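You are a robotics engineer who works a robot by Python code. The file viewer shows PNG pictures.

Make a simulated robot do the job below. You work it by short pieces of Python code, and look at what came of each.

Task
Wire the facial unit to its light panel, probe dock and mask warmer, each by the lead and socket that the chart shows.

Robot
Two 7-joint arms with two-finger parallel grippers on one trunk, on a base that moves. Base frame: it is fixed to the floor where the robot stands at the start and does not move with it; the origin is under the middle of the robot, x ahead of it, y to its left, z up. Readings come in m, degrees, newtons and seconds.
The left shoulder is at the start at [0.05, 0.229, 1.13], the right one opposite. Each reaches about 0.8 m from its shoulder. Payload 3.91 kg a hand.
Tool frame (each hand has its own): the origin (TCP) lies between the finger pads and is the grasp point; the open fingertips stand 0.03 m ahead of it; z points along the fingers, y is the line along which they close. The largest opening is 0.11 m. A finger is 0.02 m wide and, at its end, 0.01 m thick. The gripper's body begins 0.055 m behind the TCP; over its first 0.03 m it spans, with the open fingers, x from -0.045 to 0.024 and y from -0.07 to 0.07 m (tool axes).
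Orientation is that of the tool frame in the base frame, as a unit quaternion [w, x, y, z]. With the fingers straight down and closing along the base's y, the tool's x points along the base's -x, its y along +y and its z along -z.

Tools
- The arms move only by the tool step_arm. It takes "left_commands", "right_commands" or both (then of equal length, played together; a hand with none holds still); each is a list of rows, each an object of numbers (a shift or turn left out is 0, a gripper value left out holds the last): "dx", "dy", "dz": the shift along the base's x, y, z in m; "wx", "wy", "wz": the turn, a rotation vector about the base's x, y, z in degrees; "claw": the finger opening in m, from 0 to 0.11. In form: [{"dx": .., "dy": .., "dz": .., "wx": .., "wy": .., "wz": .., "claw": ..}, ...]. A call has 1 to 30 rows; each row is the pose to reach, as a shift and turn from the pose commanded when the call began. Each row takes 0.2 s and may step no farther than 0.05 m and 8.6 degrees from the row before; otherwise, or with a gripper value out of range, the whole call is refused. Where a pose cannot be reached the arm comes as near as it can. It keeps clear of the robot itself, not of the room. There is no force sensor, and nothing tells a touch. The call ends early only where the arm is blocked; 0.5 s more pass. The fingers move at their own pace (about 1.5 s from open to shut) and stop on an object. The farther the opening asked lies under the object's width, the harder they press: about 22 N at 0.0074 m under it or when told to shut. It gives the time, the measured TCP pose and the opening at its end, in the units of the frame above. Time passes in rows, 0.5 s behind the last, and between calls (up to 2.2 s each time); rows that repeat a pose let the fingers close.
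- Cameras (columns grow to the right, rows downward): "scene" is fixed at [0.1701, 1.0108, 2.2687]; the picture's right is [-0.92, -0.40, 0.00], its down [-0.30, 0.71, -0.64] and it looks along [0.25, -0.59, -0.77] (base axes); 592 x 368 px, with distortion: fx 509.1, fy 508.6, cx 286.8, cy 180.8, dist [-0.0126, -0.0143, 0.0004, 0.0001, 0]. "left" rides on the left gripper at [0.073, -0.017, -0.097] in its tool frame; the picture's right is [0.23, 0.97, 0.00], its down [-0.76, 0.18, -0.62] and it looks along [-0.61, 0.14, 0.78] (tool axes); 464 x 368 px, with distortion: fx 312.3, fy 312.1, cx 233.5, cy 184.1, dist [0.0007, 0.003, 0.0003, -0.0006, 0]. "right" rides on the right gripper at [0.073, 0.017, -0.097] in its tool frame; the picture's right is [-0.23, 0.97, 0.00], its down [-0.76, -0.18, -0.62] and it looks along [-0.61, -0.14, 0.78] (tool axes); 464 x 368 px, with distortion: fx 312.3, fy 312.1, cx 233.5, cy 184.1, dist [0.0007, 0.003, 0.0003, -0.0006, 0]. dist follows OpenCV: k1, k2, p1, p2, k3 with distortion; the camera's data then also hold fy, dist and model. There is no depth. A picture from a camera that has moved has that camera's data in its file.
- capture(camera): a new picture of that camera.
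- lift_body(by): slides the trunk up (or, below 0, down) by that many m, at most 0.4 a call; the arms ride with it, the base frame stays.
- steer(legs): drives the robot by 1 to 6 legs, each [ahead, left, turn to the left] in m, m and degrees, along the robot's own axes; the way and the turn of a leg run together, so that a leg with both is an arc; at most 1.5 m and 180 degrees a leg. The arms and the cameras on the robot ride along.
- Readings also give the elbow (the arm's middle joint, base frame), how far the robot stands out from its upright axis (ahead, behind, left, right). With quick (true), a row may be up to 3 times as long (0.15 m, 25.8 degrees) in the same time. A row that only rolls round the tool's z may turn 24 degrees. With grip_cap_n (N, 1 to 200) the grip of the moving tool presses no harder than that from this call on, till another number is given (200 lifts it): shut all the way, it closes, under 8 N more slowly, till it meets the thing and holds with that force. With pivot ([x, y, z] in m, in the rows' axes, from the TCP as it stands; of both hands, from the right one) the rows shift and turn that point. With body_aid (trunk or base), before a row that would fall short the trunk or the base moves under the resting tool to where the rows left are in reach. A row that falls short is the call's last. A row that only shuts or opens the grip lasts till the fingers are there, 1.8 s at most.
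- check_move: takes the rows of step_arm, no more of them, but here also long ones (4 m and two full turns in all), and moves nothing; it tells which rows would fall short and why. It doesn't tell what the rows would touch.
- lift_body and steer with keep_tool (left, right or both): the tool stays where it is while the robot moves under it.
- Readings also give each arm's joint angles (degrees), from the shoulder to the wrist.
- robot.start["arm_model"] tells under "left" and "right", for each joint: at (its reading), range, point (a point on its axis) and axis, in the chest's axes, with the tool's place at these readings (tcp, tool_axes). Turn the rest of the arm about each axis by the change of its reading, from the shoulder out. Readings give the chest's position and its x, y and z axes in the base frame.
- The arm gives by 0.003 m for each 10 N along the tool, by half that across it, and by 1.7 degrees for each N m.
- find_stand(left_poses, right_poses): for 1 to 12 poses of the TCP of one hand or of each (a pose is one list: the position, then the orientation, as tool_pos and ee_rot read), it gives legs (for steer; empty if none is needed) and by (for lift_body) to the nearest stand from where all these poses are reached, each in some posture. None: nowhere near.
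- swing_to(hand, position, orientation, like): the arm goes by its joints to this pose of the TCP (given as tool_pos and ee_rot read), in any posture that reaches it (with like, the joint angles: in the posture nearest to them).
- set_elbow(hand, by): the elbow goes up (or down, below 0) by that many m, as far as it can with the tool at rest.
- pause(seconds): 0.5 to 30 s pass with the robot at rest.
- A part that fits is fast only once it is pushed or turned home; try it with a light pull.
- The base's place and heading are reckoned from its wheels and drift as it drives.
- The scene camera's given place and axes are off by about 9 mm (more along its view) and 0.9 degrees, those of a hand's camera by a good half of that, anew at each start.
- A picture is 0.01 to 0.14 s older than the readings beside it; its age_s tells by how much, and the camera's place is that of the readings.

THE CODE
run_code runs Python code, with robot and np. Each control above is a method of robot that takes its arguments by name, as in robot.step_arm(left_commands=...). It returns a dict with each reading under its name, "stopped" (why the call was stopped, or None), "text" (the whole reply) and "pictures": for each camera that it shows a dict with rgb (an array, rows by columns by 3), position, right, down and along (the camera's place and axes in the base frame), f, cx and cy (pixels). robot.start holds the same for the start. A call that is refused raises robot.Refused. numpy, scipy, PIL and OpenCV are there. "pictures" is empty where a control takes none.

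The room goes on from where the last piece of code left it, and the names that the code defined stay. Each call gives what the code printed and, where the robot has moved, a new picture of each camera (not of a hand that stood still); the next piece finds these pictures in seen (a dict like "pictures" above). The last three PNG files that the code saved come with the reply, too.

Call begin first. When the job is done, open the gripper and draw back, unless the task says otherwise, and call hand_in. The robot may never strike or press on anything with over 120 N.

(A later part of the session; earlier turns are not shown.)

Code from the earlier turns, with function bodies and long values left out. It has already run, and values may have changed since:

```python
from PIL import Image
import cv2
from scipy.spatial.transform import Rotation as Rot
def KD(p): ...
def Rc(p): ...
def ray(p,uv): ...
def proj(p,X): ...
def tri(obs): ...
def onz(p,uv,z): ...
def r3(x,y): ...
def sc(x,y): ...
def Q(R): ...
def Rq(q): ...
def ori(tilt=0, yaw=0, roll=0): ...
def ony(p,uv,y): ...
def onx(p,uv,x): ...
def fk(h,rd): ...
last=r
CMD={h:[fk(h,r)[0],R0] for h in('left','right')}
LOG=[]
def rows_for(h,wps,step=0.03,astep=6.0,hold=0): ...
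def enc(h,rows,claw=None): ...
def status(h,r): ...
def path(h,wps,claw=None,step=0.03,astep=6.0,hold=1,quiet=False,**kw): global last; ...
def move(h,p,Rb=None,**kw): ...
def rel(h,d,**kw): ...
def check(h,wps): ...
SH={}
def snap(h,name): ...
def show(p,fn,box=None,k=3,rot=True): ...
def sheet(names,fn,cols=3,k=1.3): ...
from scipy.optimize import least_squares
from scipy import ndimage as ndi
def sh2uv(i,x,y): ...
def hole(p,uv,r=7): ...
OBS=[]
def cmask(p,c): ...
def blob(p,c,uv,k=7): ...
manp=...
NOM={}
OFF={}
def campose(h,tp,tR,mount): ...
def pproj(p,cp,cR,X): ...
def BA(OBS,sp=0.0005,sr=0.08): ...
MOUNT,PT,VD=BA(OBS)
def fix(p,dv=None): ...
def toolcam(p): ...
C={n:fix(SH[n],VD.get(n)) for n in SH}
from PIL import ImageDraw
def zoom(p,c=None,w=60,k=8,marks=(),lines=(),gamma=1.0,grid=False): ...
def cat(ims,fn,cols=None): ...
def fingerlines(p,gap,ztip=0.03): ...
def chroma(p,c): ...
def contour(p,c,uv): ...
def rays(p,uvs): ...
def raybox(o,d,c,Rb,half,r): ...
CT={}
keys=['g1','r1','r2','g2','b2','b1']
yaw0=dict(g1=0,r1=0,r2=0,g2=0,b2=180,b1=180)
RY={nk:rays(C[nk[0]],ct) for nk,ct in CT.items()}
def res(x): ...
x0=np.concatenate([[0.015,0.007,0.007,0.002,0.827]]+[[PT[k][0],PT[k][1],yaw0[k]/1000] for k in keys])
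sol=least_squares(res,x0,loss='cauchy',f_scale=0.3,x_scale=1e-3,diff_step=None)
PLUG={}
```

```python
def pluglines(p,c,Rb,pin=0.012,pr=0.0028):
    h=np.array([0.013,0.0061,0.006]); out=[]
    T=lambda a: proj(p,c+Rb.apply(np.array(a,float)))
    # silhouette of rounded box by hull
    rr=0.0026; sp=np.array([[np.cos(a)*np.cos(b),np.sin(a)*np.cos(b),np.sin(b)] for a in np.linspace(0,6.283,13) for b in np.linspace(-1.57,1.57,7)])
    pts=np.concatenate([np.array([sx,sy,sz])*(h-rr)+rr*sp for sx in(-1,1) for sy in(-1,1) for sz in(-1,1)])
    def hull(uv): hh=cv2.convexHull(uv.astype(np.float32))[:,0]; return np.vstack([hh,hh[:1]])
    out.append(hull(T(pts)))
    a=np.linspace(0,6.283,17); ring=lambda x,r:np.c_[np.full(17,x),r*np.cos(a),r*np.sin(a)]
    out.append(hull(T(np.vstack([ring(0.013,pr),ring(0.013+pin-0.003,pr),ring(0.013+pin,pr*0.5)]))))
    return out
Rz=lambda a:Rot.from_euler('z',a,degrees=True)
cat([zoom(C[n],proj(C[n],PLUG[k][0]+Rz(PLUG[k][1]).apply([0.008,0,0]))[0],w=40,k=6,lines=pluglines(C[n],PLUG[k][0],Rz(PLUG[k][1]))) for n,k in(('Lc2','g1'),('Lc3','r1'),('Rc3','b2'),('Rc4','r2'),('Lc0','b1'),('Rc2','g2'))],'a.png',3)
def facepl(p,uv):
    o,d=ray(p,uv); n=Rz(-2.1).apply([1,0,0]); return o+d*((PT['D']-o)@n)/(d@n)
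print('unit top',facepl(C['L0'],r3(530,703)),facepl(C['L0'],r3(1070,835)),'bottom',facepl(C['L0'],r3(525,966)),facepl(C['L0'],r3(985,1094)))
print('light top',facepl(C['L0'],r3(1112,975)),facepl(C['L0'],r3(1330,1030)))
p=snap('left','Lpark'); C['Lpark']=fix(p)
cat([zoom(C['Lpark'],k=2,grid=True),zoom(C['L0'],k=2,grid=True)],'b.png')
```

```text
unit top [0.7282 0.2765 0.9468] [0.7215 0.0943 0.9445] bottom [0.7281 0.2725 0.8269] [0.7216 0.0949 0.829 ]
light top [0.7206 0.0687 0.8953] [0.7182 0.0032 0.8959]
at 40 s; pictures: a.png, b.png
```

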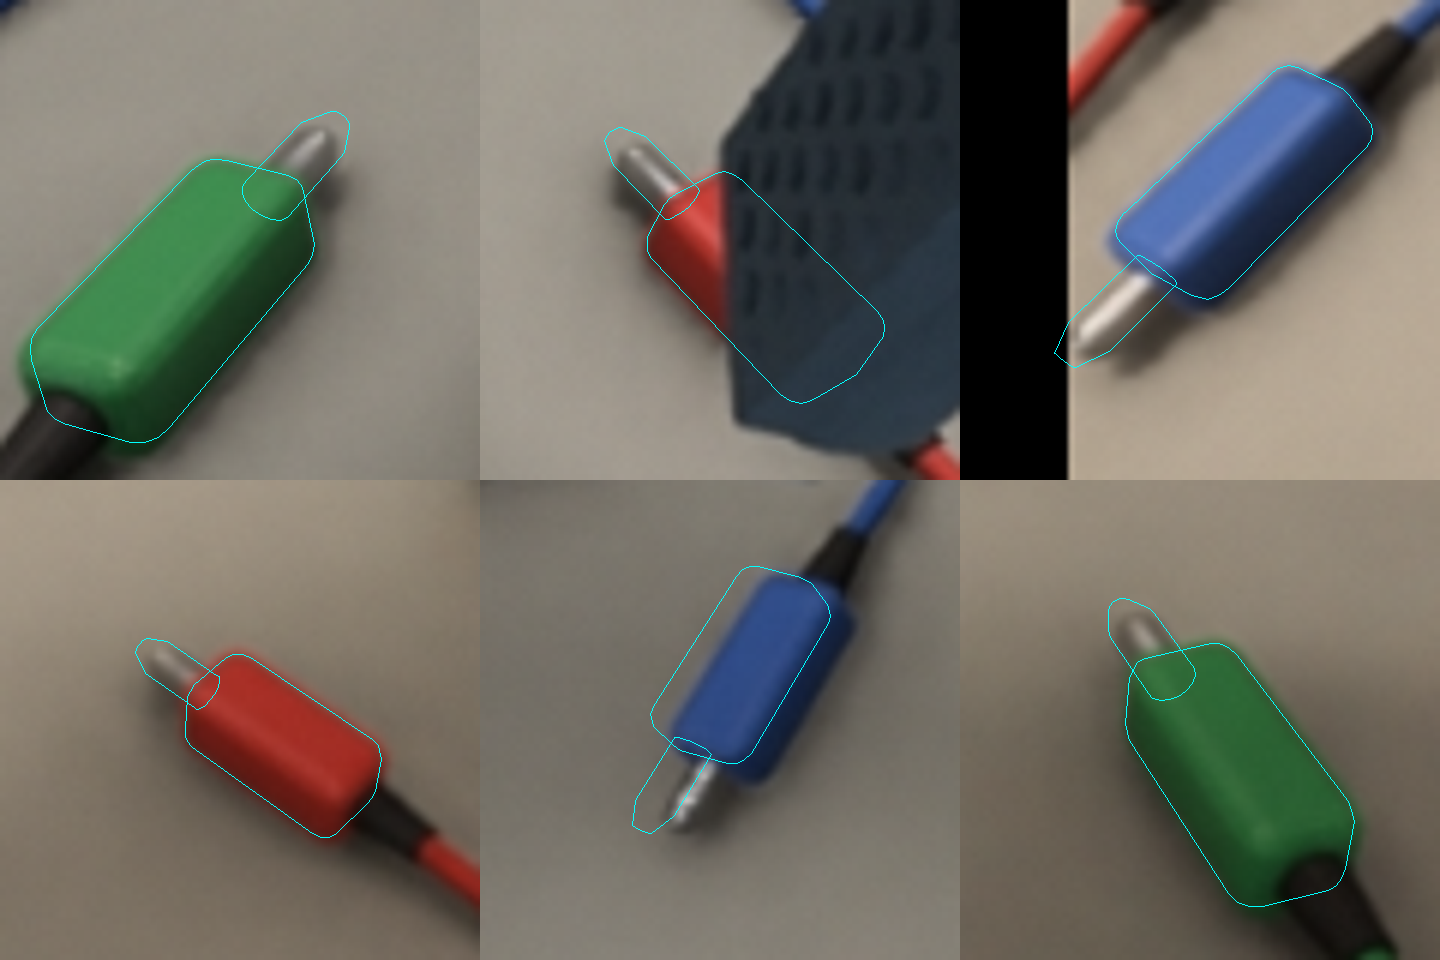

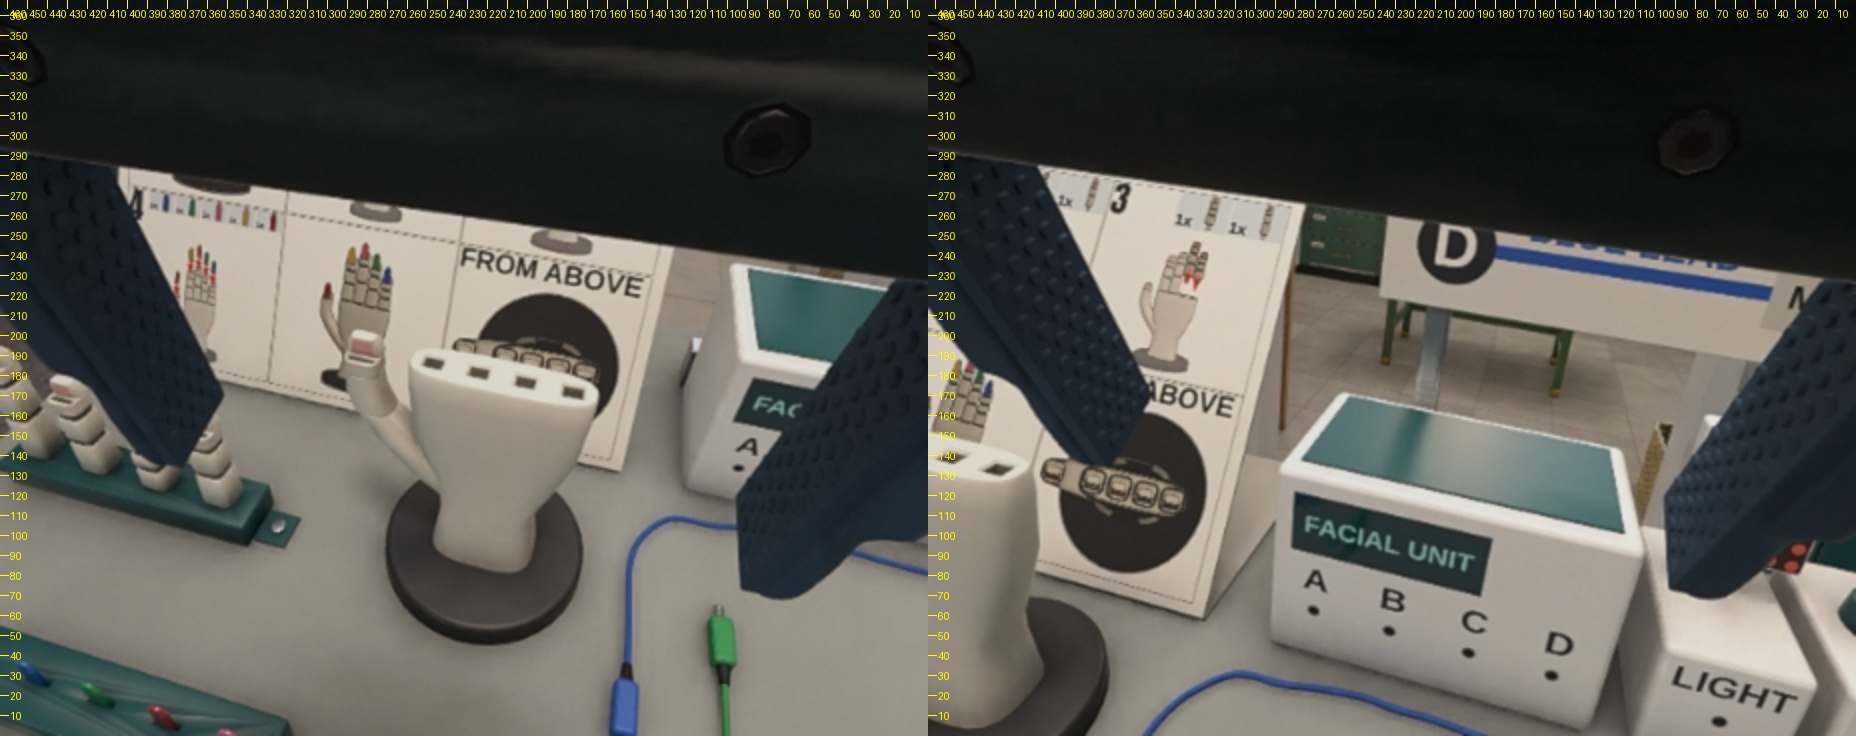

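```python
X=tri([(C['Lpark'],(177.5,171)),(C['L0'],(429,133))]); print(X)
print(onz(C['Lpark'],(164,168),X[0][2]),onz(C['Lpark'],(258,187),X[0][2]))
print([onz(C['Lpark'],uv,0.833) for uv in((172,95),(271,95),(221,53))])
print('b1',onz(C['Lpark'],(151.5,15),0.827))
move('right',[0.60,-0.10,0.93],ori(20,0),claw=0.012,hold=9)
p=snap('right','t'); zoom(p,k=3,lines=fingerlines(p,last['right_finger_gap']),gamma=0.7).save('a.png')
```

```text
(array([0.6489, 0.3729, 0.9696]), [0.0, 0.0])
[0.6482 0.3602 0.9696] [0.651  0.4527 0.9696]
[array([0.6615, 0.3462, 0.833 ]), array([0.6307, 0.4657, 0.833 ]), array([0.5936, 0.3952, 0.833 ])]
b1 [0.5743 0.3168 0.827 ]
right cmd [ 0.6  -0.1   0.93] meas-cmd mm [-0.6 -1.1 -1.7] fk-cmd [ 0.4 -0.4 -1.9] rot [ 0.15 -0.15 -0.21] gap 0.0119 q [95.1, 48.0, -100.5, 119.4, -109.8, 76.5, -105.2] elb [0.4199, -0.3759, 1.1459] chz 1.1297
at 42 s; pictures: scene, right, a.png
```

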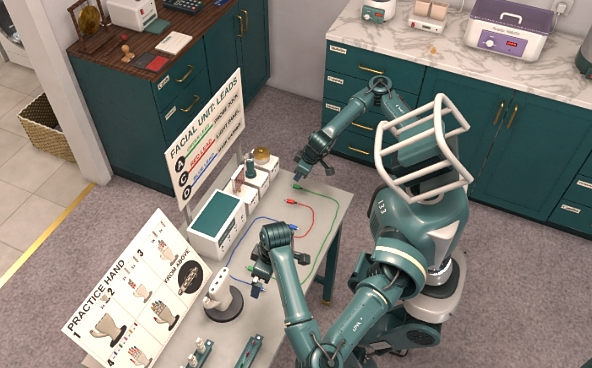

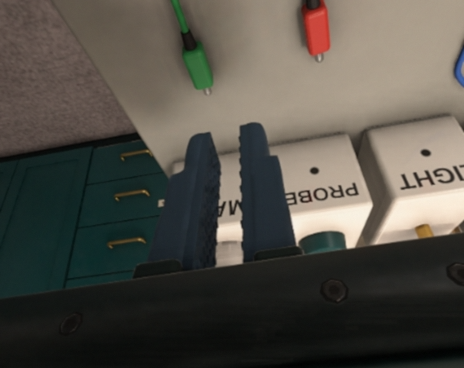

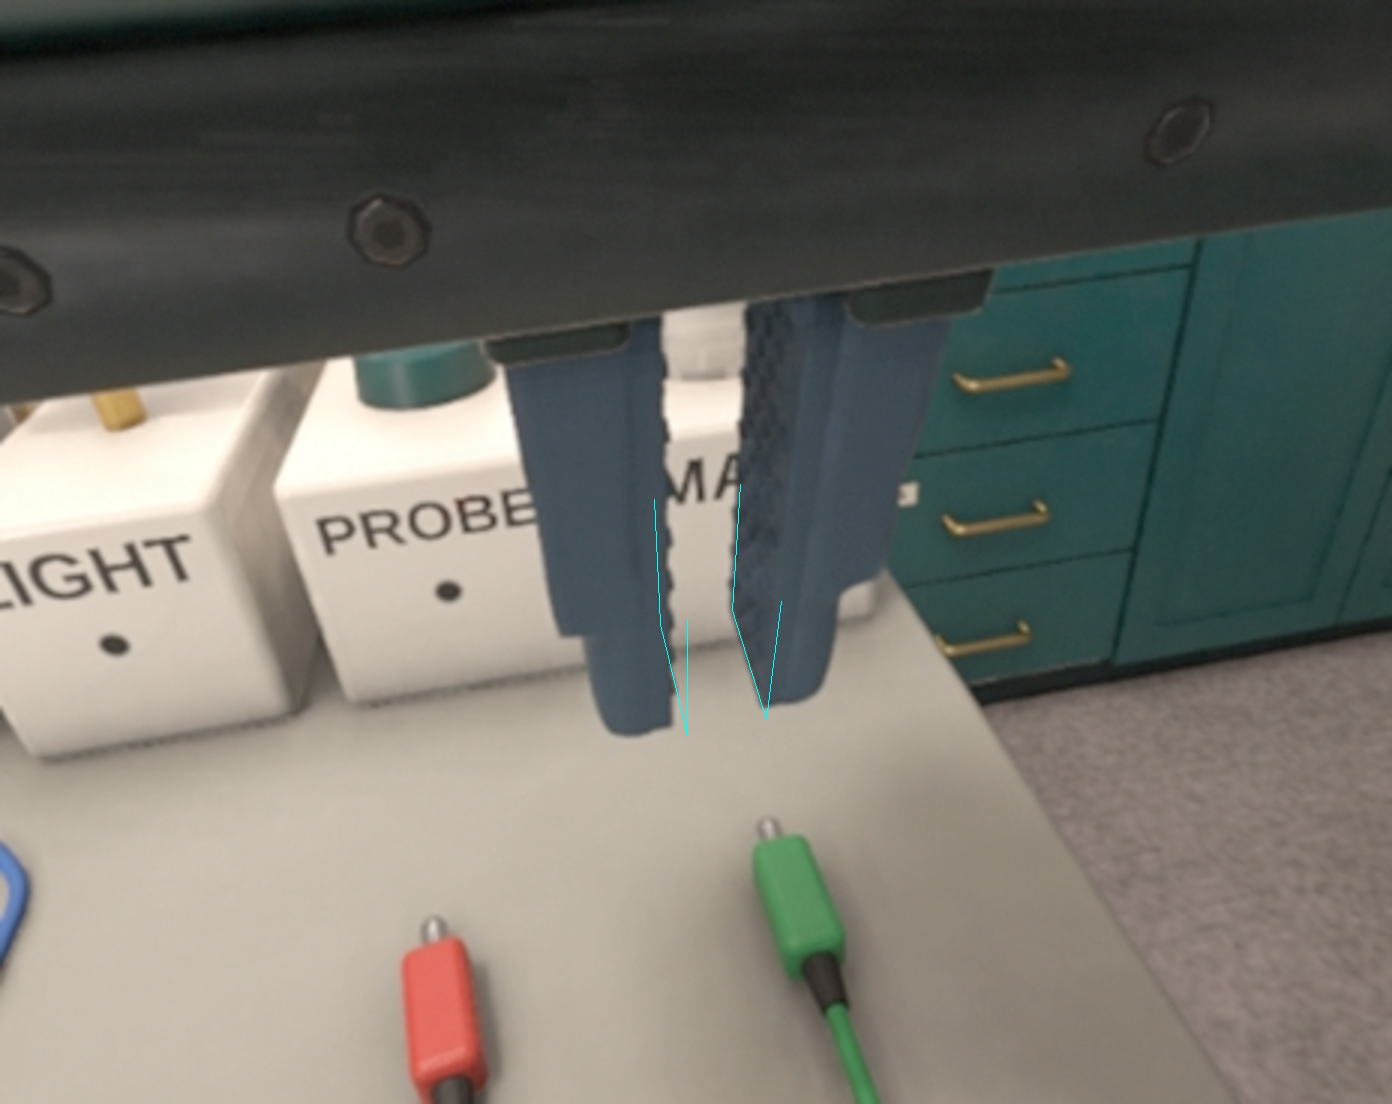

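```python
HALF=np.array([0.0133,0.0061,0.006]); RR=0.0026; ZP=0.8272; YAWF=-2.1; TILT=20
SOCK={k:PT[k].copy() for k in('A','B','C','D','LI','PR','MA')}
def grasp_pose(h,c,yaw,tilt=TILT,back=0.002,clear=0.001,up=0):
    Rt=ori(tilt,yaw); tip=np.array(c)+Rz(yaw).apply([-back,0,-0.006+clear+0.009*abs(np.sin(np.radians(tilt)))+up])
    return tip-Rt.apply([0,0,0.03])-OFF[h],Rt
def fit_table_plug(q,col,c0,yaw0):
    ct=contour(q,col,proj(q,c0)[0]); o,d=rays(q,ct)
    f=lambda x: raybox(o,d,np.array([x[0],x[1],ZP]),Rz(x[2]*1000),HALF,RR)*1e3
    s_=least_squares(f,[c0[0],c0[1],yaw0/1000],loss='cauchy',f_scale=0.25,x_scale=1e-3)
    print('plug fit',s_.x[:2],round(s_.x[2]*1000,1),'med',np.median(np.abs(s_.fun)).round(2),len(ct))
    return np.array([s_.x[0],s_.x[1],ZP]),s_.x[2]*1000
h='right'; c,yw=PLUG['g2']
gp,gR=grasp_pose(h,c,yw,up=0.025)
move(h,gp+[-0.01,0,0],gR,claw=0.04,hold=4)
q=fix(snap(h,'t')); c2,yw2=fit_table_plug(q,'g',c,yw)
zoom(q,proj(q,c)[0],w=80,k=6,lines=pluglines(q,c2,Rz(yw2),0.011)).save('a.png')
```

```text
right cmd [ 0.5976 -0.1144  0.8784] meas-cmd mm [-0.5 -3.2 -1. ] fk-cmd [ 0.7 -0.3 -0.8] rot [ 0.15 -0.15 -0.13] gap 0.0399 q [90.4, 49.8, -105.1, 118.8, -117.0, 70.8, -104.4] elb [0.4119, -0.3807, 1.1263] chz 1.1298  
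plug fit [ 0.6213 -0.1167] -0.4 med 0.12 120
at 44 s; pictures: scene, right, a.png
```

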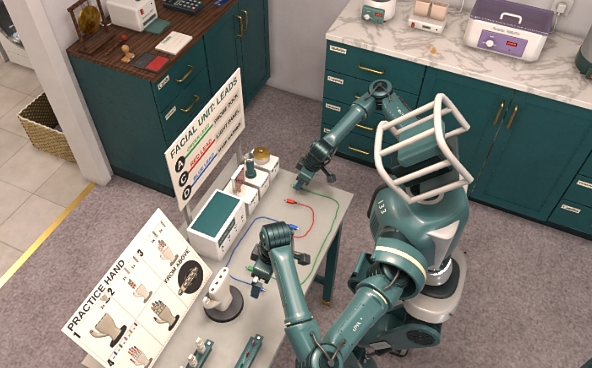

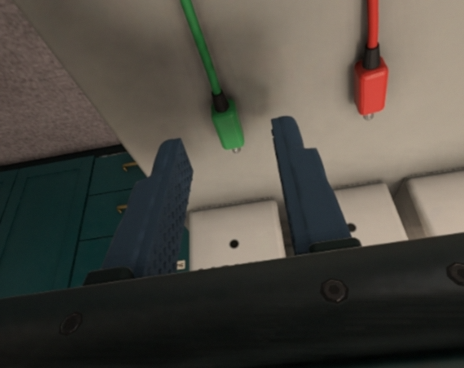

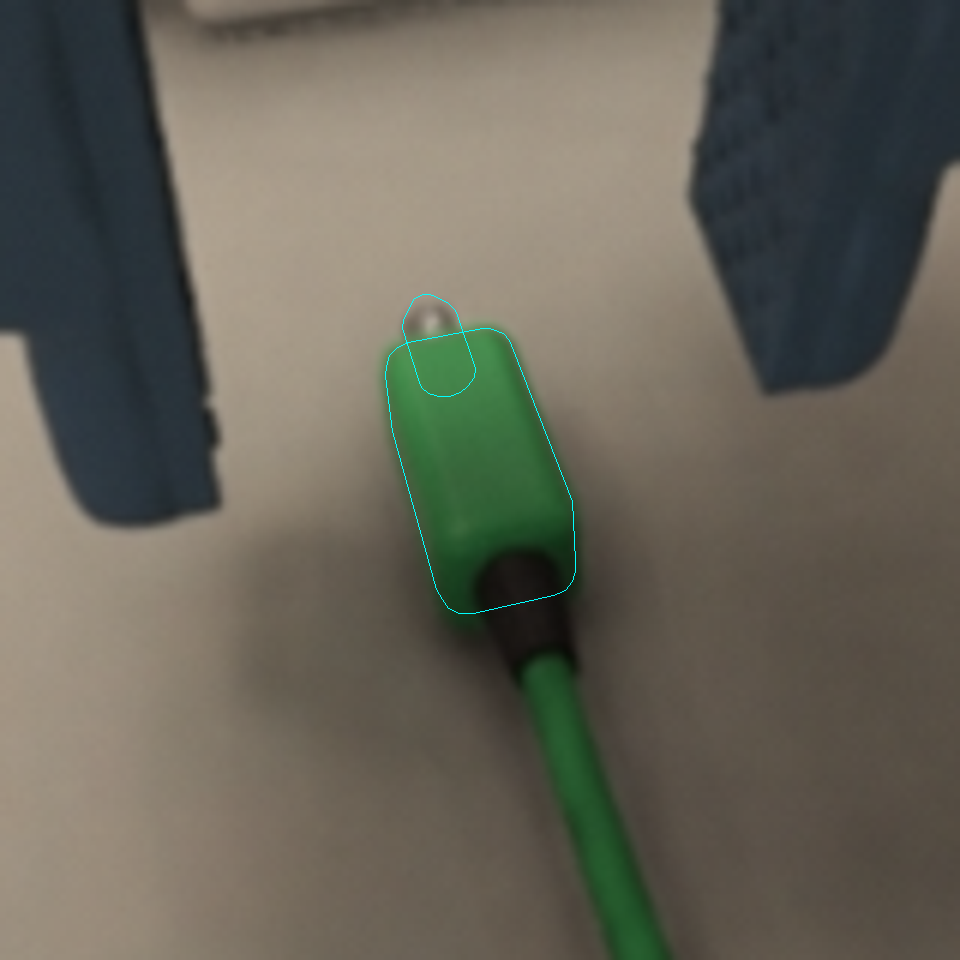

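```python
for yw_ in(-50,-65,-80):
    check('left',[([0.54,0.25,1.05],ori(15,-30)),([0.60,0.08,0.92],ori(25,yw_))])
gp,gR=grasp_pose(h,[0.6207,-0.1163,ZP],-0.2)
path(h,[(gp+[0,0,0.015],gR),(gp,gR)],claw=0.03,step=0.008,hold=2)
q=fix(snap(h,'t')); c2,yw2=fit_table_plug(q,'g',c,yw)
zoom(q,proj(q,c)[0],w=80,k=6,lines=pluglines(q,c2,Rz(yw2),0.011)).save('a.png')
```

```text
every row is in reach
every row is in reach
left hand would fall short: row 2 (row 2: joint 7 at its end (1 is at the shoulder); short by 0.057 m and 13.0 degrees; another posture of the arm reaches the last pose; with body_aid the robot looks for a place from which the rows are in reach)
right cmd [ 0.6083 -0.1147  0.8535] meas-cmd mm [-1.  -0.5  0.1] fk-cmd [ 0.4  0.3 -0.5] rot [0.02 0.08 0.09] gap 0.03 q [87.5, 48.1, -106.1, 115.0, -119.4, 68.1, -104.9] elb [0.4167, -0.374, 1.1146] chz 1.1299  
plug fit [ 0.6199 -0.117 ] -0.9 med 0.19 139
at 45 s; pictures: scene, right, a.png
```

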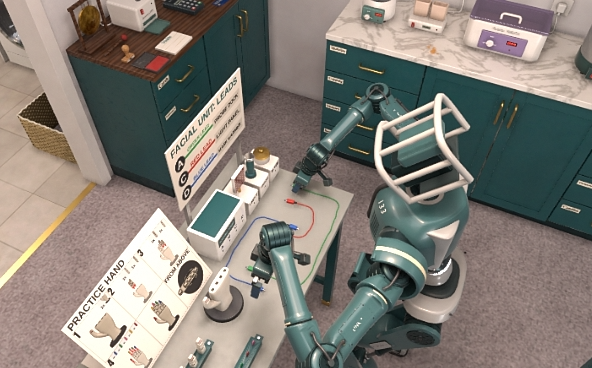

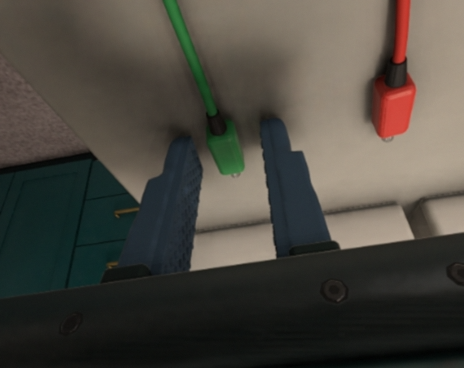

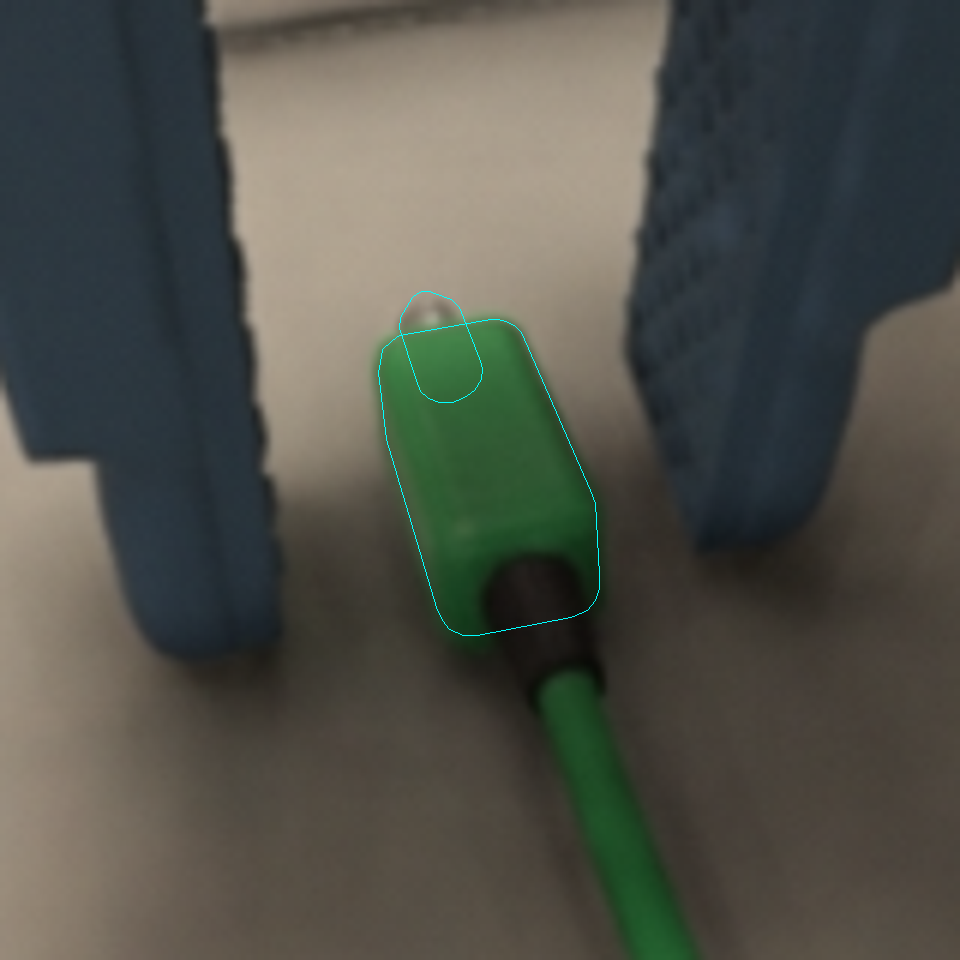

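```python
path('left',[([0.54,0.25,1.05],ori(15,-30)),([0.58,0.10,0.96],ori(25,-65)),([0.585,0.05,0.90],ori(25,-65))],hold=2)
ql=fix(snap('left','t2'))
def fl_world(q,h,gap):
    tp=CMD[h][0]+OFF[h]; tR=CMD[h][1]
    return [proj(q,tp+tR.apply(np.array([[0.009,s*gap/2,0],[0.009,s*gap/2,0.03],[-0.009,s*gap/2,0.03],[-0.009,s*gap/2,0]]))) for s in(1,-1)]
zoom(ql,proj(ql,c)[0],w=60,k=8,lines=pluglines(ql,c,Rz(yw),0.011)+fl_world(ql,'right',0.03),gamma=0.7).save('a.png')
```

```text
left cmd [0.585 0.05  0.9  ] meas-cmd mm [-0.4 -0.4  0.3] fk-cmd [-0.5 -1.9 -0.5] rot [-0.04  0.11  0.07] gap 0.1099 q [82.4, 25.1, -92.8, 105.5, -105.6, 62.1, -162.1] elb [0.4815, 0.4134, 1.0946] chz 1.1344
at 49 s; pictures: scene, left, a.png
```

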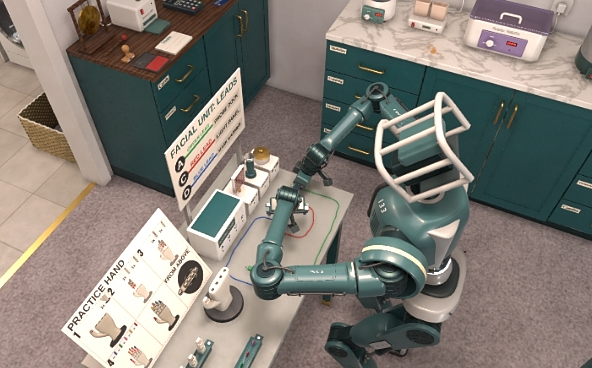

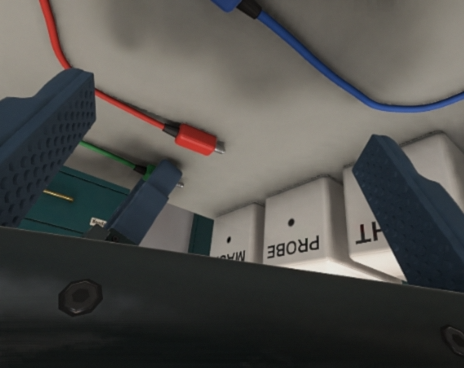

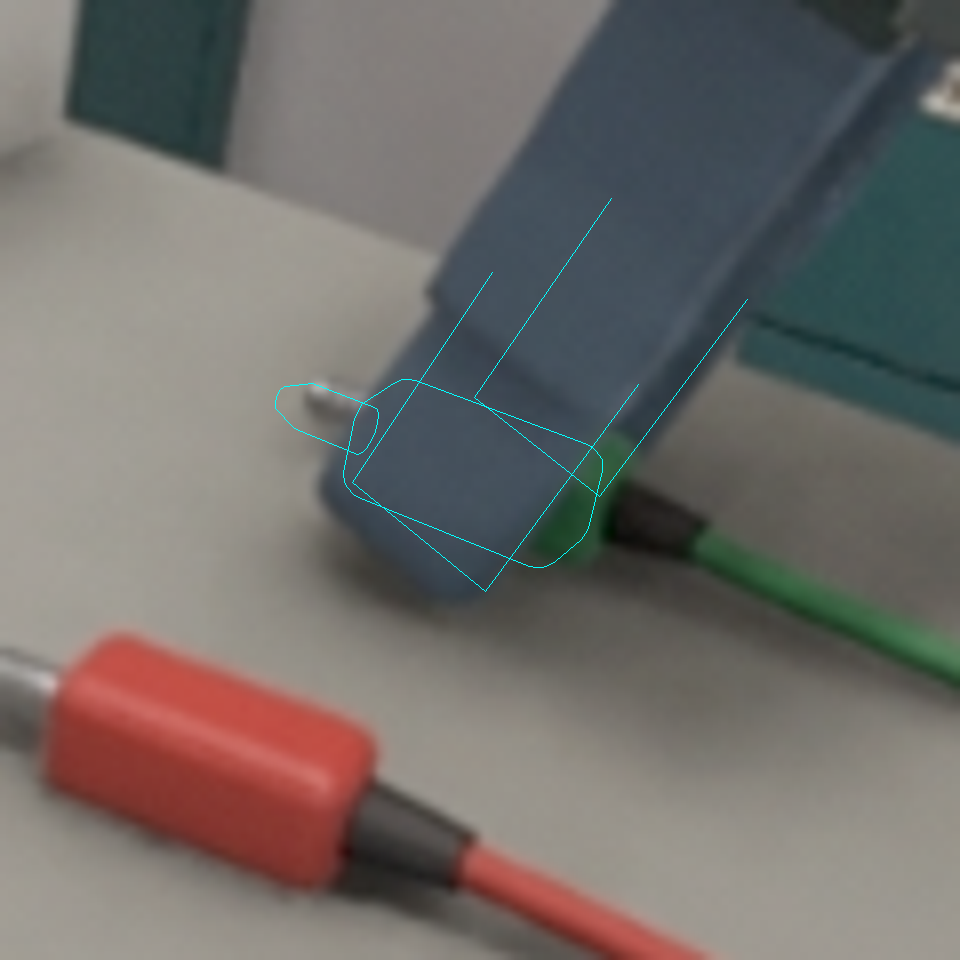

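```python
def find_holes(q,keys=None,tol=6,verbose=True):
    out={}
    g=q['rgb'].astype(float).mean(2); yy,xx=np.mgrid[:368,:464]
    for k in (keys or SOCK):
        X=SOCK[k]; z=(X-q['position'])@q['along']
        if z<0.03: continue
        uv0=proj(q,X)[0]; r=312*0.0035/z+2.5
        if not(r+3<uv0[0]<460-r and r+3<uv0[1]<364-r): continue
        try: uv,a=hole(q,uv0,r+2); uv,a=hole(q,uv,r)
        except Exception: continue
        if not np.all(np.isfinite(uv)): continue
        d=np.hypot(xx-uv[0],yy-uv[1]); ring=g[(d>r)&(d<r+1.5)]; cen=g[d<1.6].mean()
        if np.linalg.norm(uv-uv0)<tol and ring.min()>0.78*np.median(ring) and cen<0.5*np.median(ring) and np.median(ring)>70: out[k]=uv
    return out
def locate(p,obs=None,sp=0.001,sr=0.12):
    q=fix(p); obs=obs if obs is not None else find_holes(q)
    if not obs: print('no holes'); return q
    X=np.array([SOCK[k] for k in obs]); U=np.array(list(obs.values()))
    f=lambda x: np.concatenate([(proj(fix(p,x),X)-U).ravel()/0.25,x[:3]/sp,x[3:]/np.radians(sr)])
    s_=least_squares(f,np.zeros(6),x_scale=1e-3)
    print('locate',p['hand'],list(obs),'dv',np.round(s_.x[:3]*1e3,1),np.round(np.degrees(s_.x[3:]),2),'res',np.round(s_.fun[:-6]*0.25,1))
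    return fix(p,s_.x)
ql=locate(SH['t2'])
move(h,CMD[h][0],claw=0.0,hold=5)
q0=fix(snap(h,'g2_closed'))
rel(h,[0,0,0.03],step=0.01,hold=2)
q=locate(snap(h,'g2_up')); ql=locate(snap('left','t2'))
cin=gR.inv().apply(np.array([0.6203,-0.1163,ZP])-(gp+OFF[h])); Rin=gR.inv()*Rz(-0.2)
def held(q,cin,Rin): return q['tp']+q['tR'].apply(cin), q['tR']*Rin
cw,Rw=held(q,cin,Rin)
cat([zoom(q,proj(q,cw)[0],w=50,k=8,lines=pluglines(q,cw,Rw,0.011),gamma=0.7),zoom(ql,proj(ql,cw)[0],w=50,k=8,lines=pluglines(ql,cw,Rw,0.011),gamma=0.7)],'a.png')
```

```text
locate left ['PR', 'MA'] dv [ 1.4  1.1 -1.3] [0.15 0.02 0.08] res [-0.   0.2  0.1 -0.3]
right cmd [ 0.6083 -0.1147  0.8535] meas-cmd mm [-0.9 -0.7  0.4] fk-cmd [-0.2 -1.4 -0.2] rot [ 0.13 -0.15  0.11] gap 0.0119 q [87.0, 48.0, -106.3, 114.7, -120.0, 67.8, -104.7] elb [0.4174, -0.376, 1.1157] chz 1.1344  
right cmd [ 0.6083 -0.1147  0.8835] meas-cmd mm [-0.8 -0.9 -0.3] fk-cmd [-0.8 -1.3 -0.4] rot [ 0.13 -0.15  0.11] gap 0.0119 q [90.1, 49.0, -104.3, 116.5, -116.1, 70.7, -106.1] elb [0.4168, -0.3792, 1.1308] chz 1.1344  
locate right ['PR', 'MA'] dv [-0.5  0.6  0.1] [0.04 0.   0.  ] res [ 0.1  0.1 -0.1 -0.1]
locate left ['PR', 'MA'] dv [ 1.6  1.2 -0.6] [ 0.11 -0.    0.09] res [ 0.   0.2  0.1 -0.2]
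at 52 s; pictures: scene, right, a.png
```

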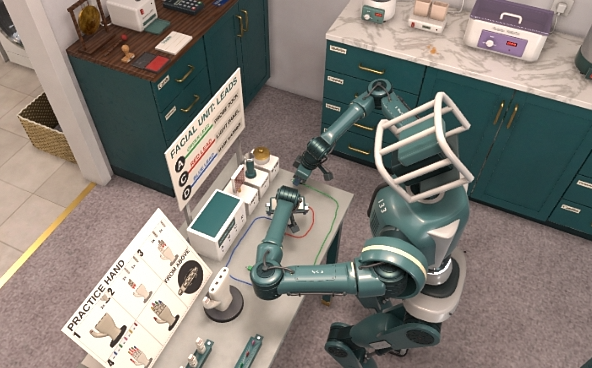

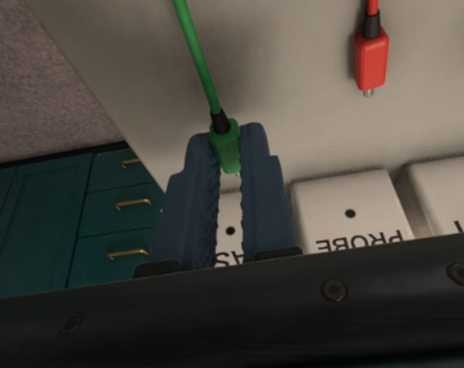

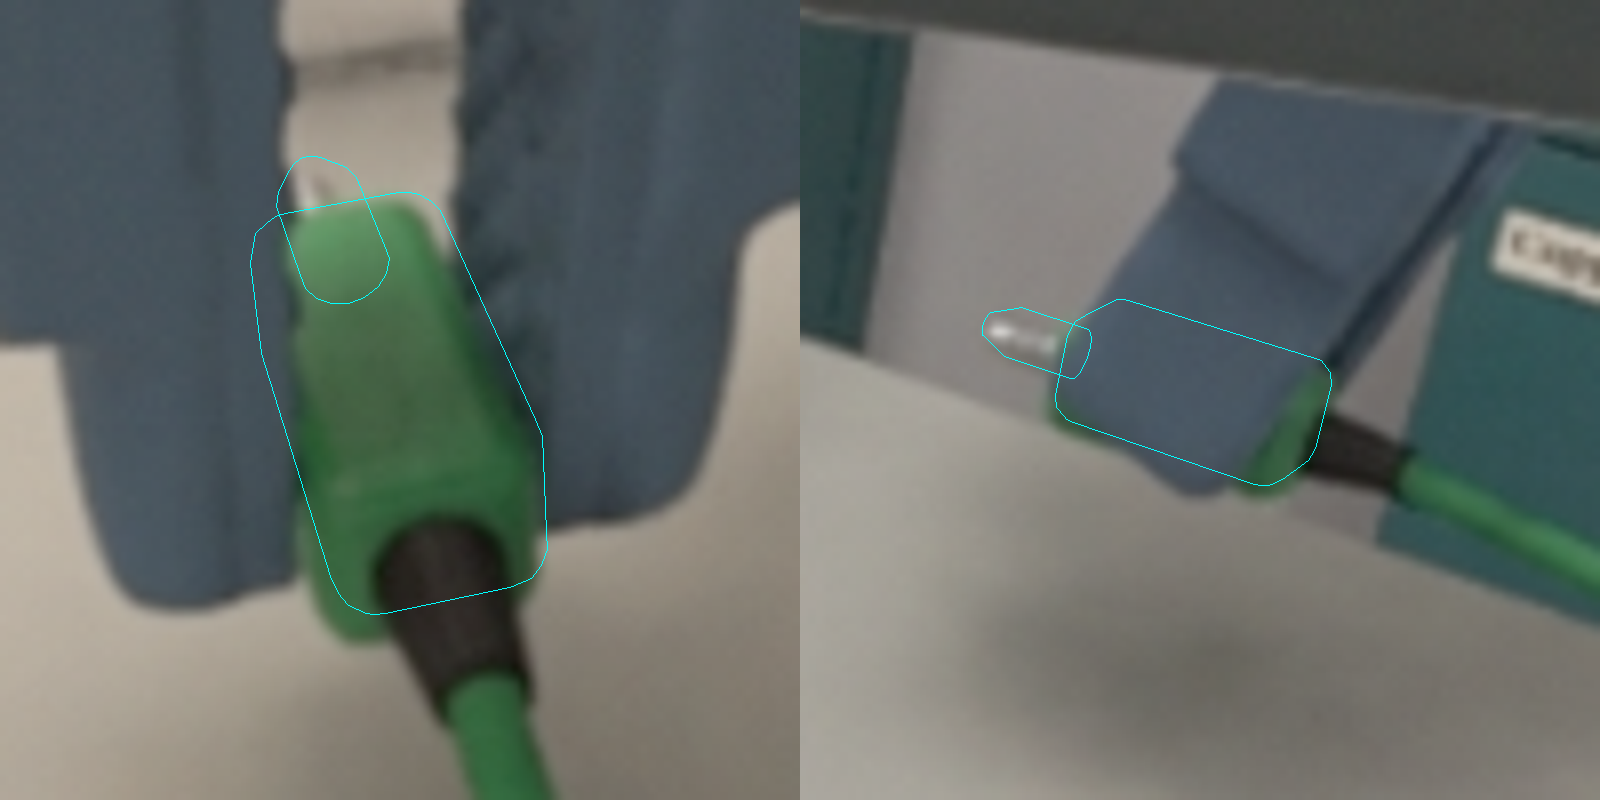

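```python
PINL=0.0243
def ins_pose(h,sock,cin,Rin,d,dy=0,dz=0):
    # d: pin tip depth past the face (negative = before)
    Rw=Rz(YAWF); tR=Rw*Rin.inv(); cw=SOCK[sock]+Rw.apply([d-PINL,dy,dz])
    return cw-tR.apply(cin)-OFF[h],tR
cin=cin+gR.inv().apply([0,0.0007,-0.0007])
move('left',[0.60,0.075,0.905],ori(22,-65),hold=1)
p1,R1=ins_pose(h,'PR',cin,Rin,-0.03); p2,R2=ins_pose(h,'PR',cin,Rin,-0.007)
path(h,[(p1,R1),(p2,R2)],step=0.012,hold=3)
def look2(h,sock,side=True,w=36,k=11):
    global q,ql
    o='left' if h=='right' else 'right'
    q=locate(snap(h,'own')); cw,Rw=held(q,cin,Rin)
    e=Rz(YAWF).inv().apply(cw+Rw.apply([PINL,0,0])-SOCK[sock]); print('model tip - socket (face frame) mm',np.round(e*1e3,1))
    def axis(c): return [proj(c,SOCK[sock]+Rz(YAWF).apply(np.array([[0,0,0],[-0.07,0,0]])))]
    ims=[zoom(q,proj(q,cw+Rw.apply([0.008,0,0]))[0],w=w+8,k=k-2,lines=pluglines(q,cw,Rw,0.011),marks=proj(q,SOCK[sock]),gamma=0.7)]
    if side:
        ql=locate(snap(o,'side')); ims.append(zoom(ql,proj(ql,cw+Rw.apply([0.008,0,0]))[0],w=w,k=k,lines=pluglines(ql,cw,Rw,0.011),marks=proj(ql,SOCK[sock]),gamma=0.7))
    cat(ims,'a.png')
    ims=[zoom(q,proj(q,cw+Rw.apply([0.008,0,0]))[0],w=w+8,k=k-2,gamma=0.8)]
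    if side: ims.append(zoom(ql,proj(ql,cw+Rw.apply([0.008,0,0]))[0],w=w,k=k,lines=axis(ql),gamma=0.8))
    cat(ims,'b.png')
look2(h,'PR')
```

```text
left cmd [0.6   0.075 0.905] meas-cmd mm [-1.3 -1.2 -1. ] fk-cmd [-1.  -1.1  0.2] rot [ 0.04 -0.03  0.06] gap 0.1099 q [83.9, 27.5, -92.4, 103.7, -101.2, 64.7, -167.3] elb [0.4816, 0.4259, 1.1048] chz 1.1344  
right cmd [ 0.6729 -0.0486  0.883 ] meas-cmd mm [ 1.5 -0.6 -0.2] fk-cmd [ 0.4 -0.4  0.6] rot [ 0.06 -0.04 -0.22] gap 0.0119 q [88.6, 32.1, -101.2, 97.6, -112.3, 71.6, -106.8] elb [0.4718, -0.3074, 1.1245] chz 1.1344  
locate right ['LI', 'MA'] dv [0.  1.2 1.1] [ 0.13 -0.02 -0.06] res [ 0.1  0.1 -0.  -0.1]
model tip - socket (face frame) mm [-7.   1.2  1.1]
locate left ['LI'] dv [0.9 1.2 0.2] [ 0.01 -0.02  0.05] res [0.1 0. ]
at 55 s; pictures: scene, right, left, a.png, b.png
```

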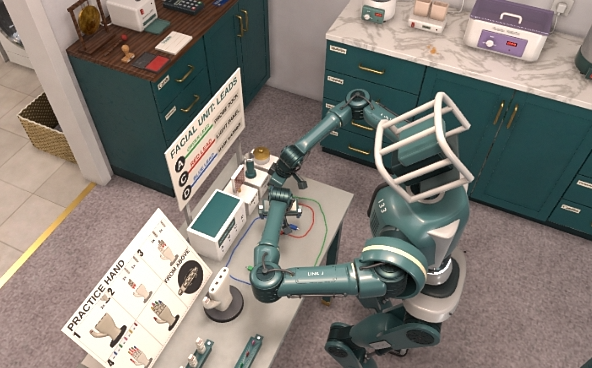

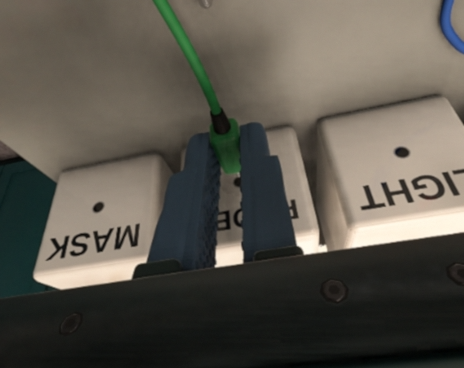

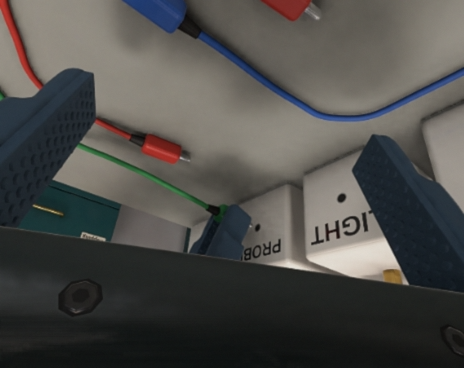

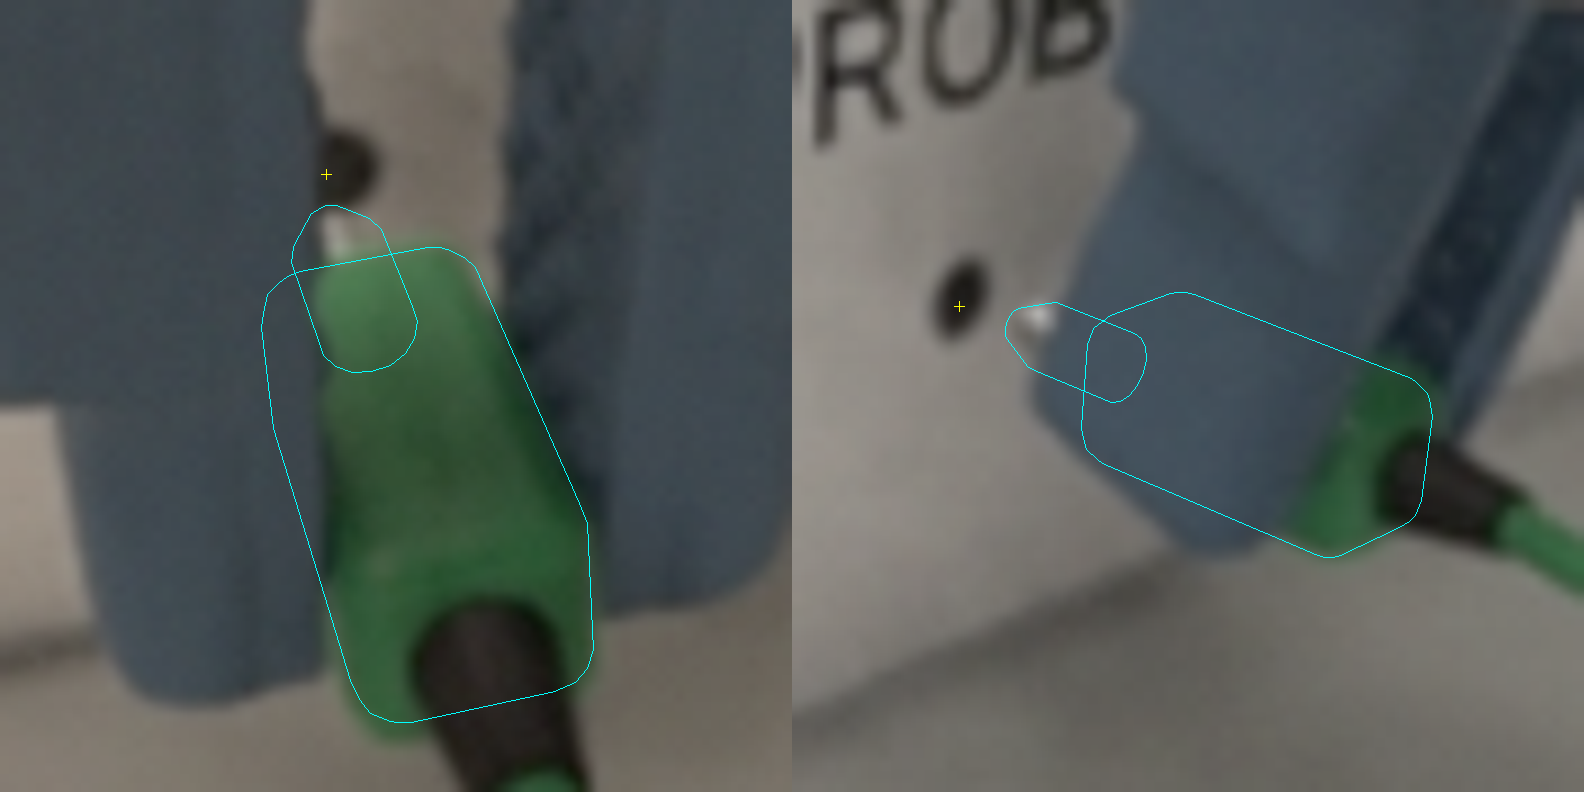

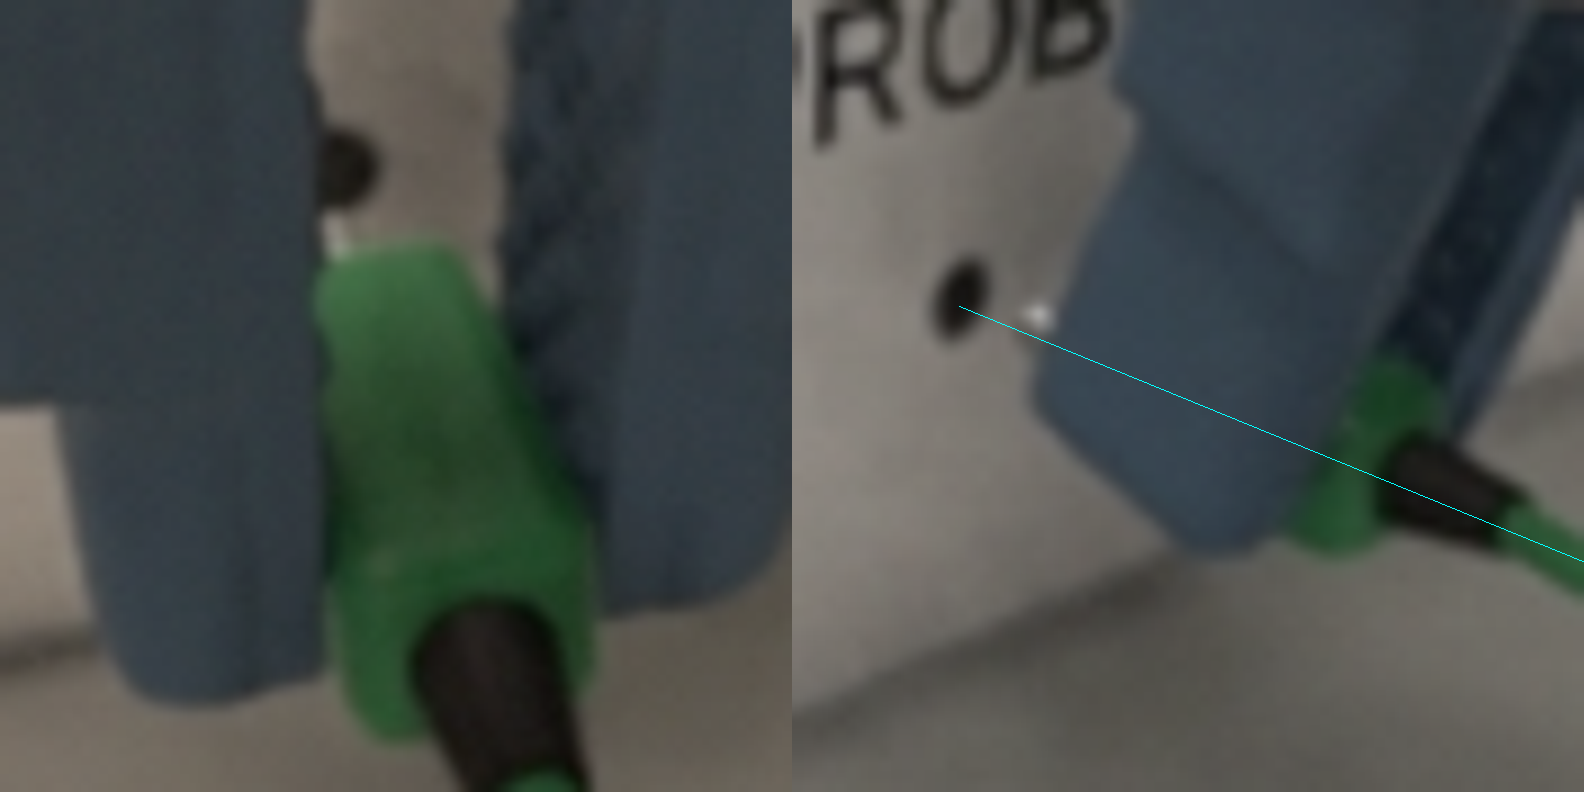

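```python
DY,DZ=-0.0014,-0.0009
p2,R2=ins_pose(h,'PR',cin,Rin,-0.002,DY,DZ)
move(h,p2,R2,step=0.003,hold=2)
look2(h,'PR')
```

```text
right cmd [ 0.6779 -0.0501  0.8821] meas-cmd mm [-0.9  0.6 -0.8] fk-cmd [-0.4 -0.7 -0.1] rot [-0.05 -0.03 -0.24] gap 0.0119 q [88.4, 32.0, -101.2, 96.6, -112.2, 71.2, -107.6] elb [0.4678, -0.3057, 1.1231] chz 1.1344  
locate right ['LI', 'MA'] dv [-0.7  1.1  0.3] [ 0.13 -0.   -0.06] res [ 0.1  0.1 -0.  -0.1]
model tip - socket (face frame) mm [-2.7 -0.3 -0.6]
locate left ['LI'] dv [1.  1.3 0.2] [ 0.01 -0.02  0.05] res [0.1 0. ]
at 56 s; pictures: scene, right, a.png, b.png
```

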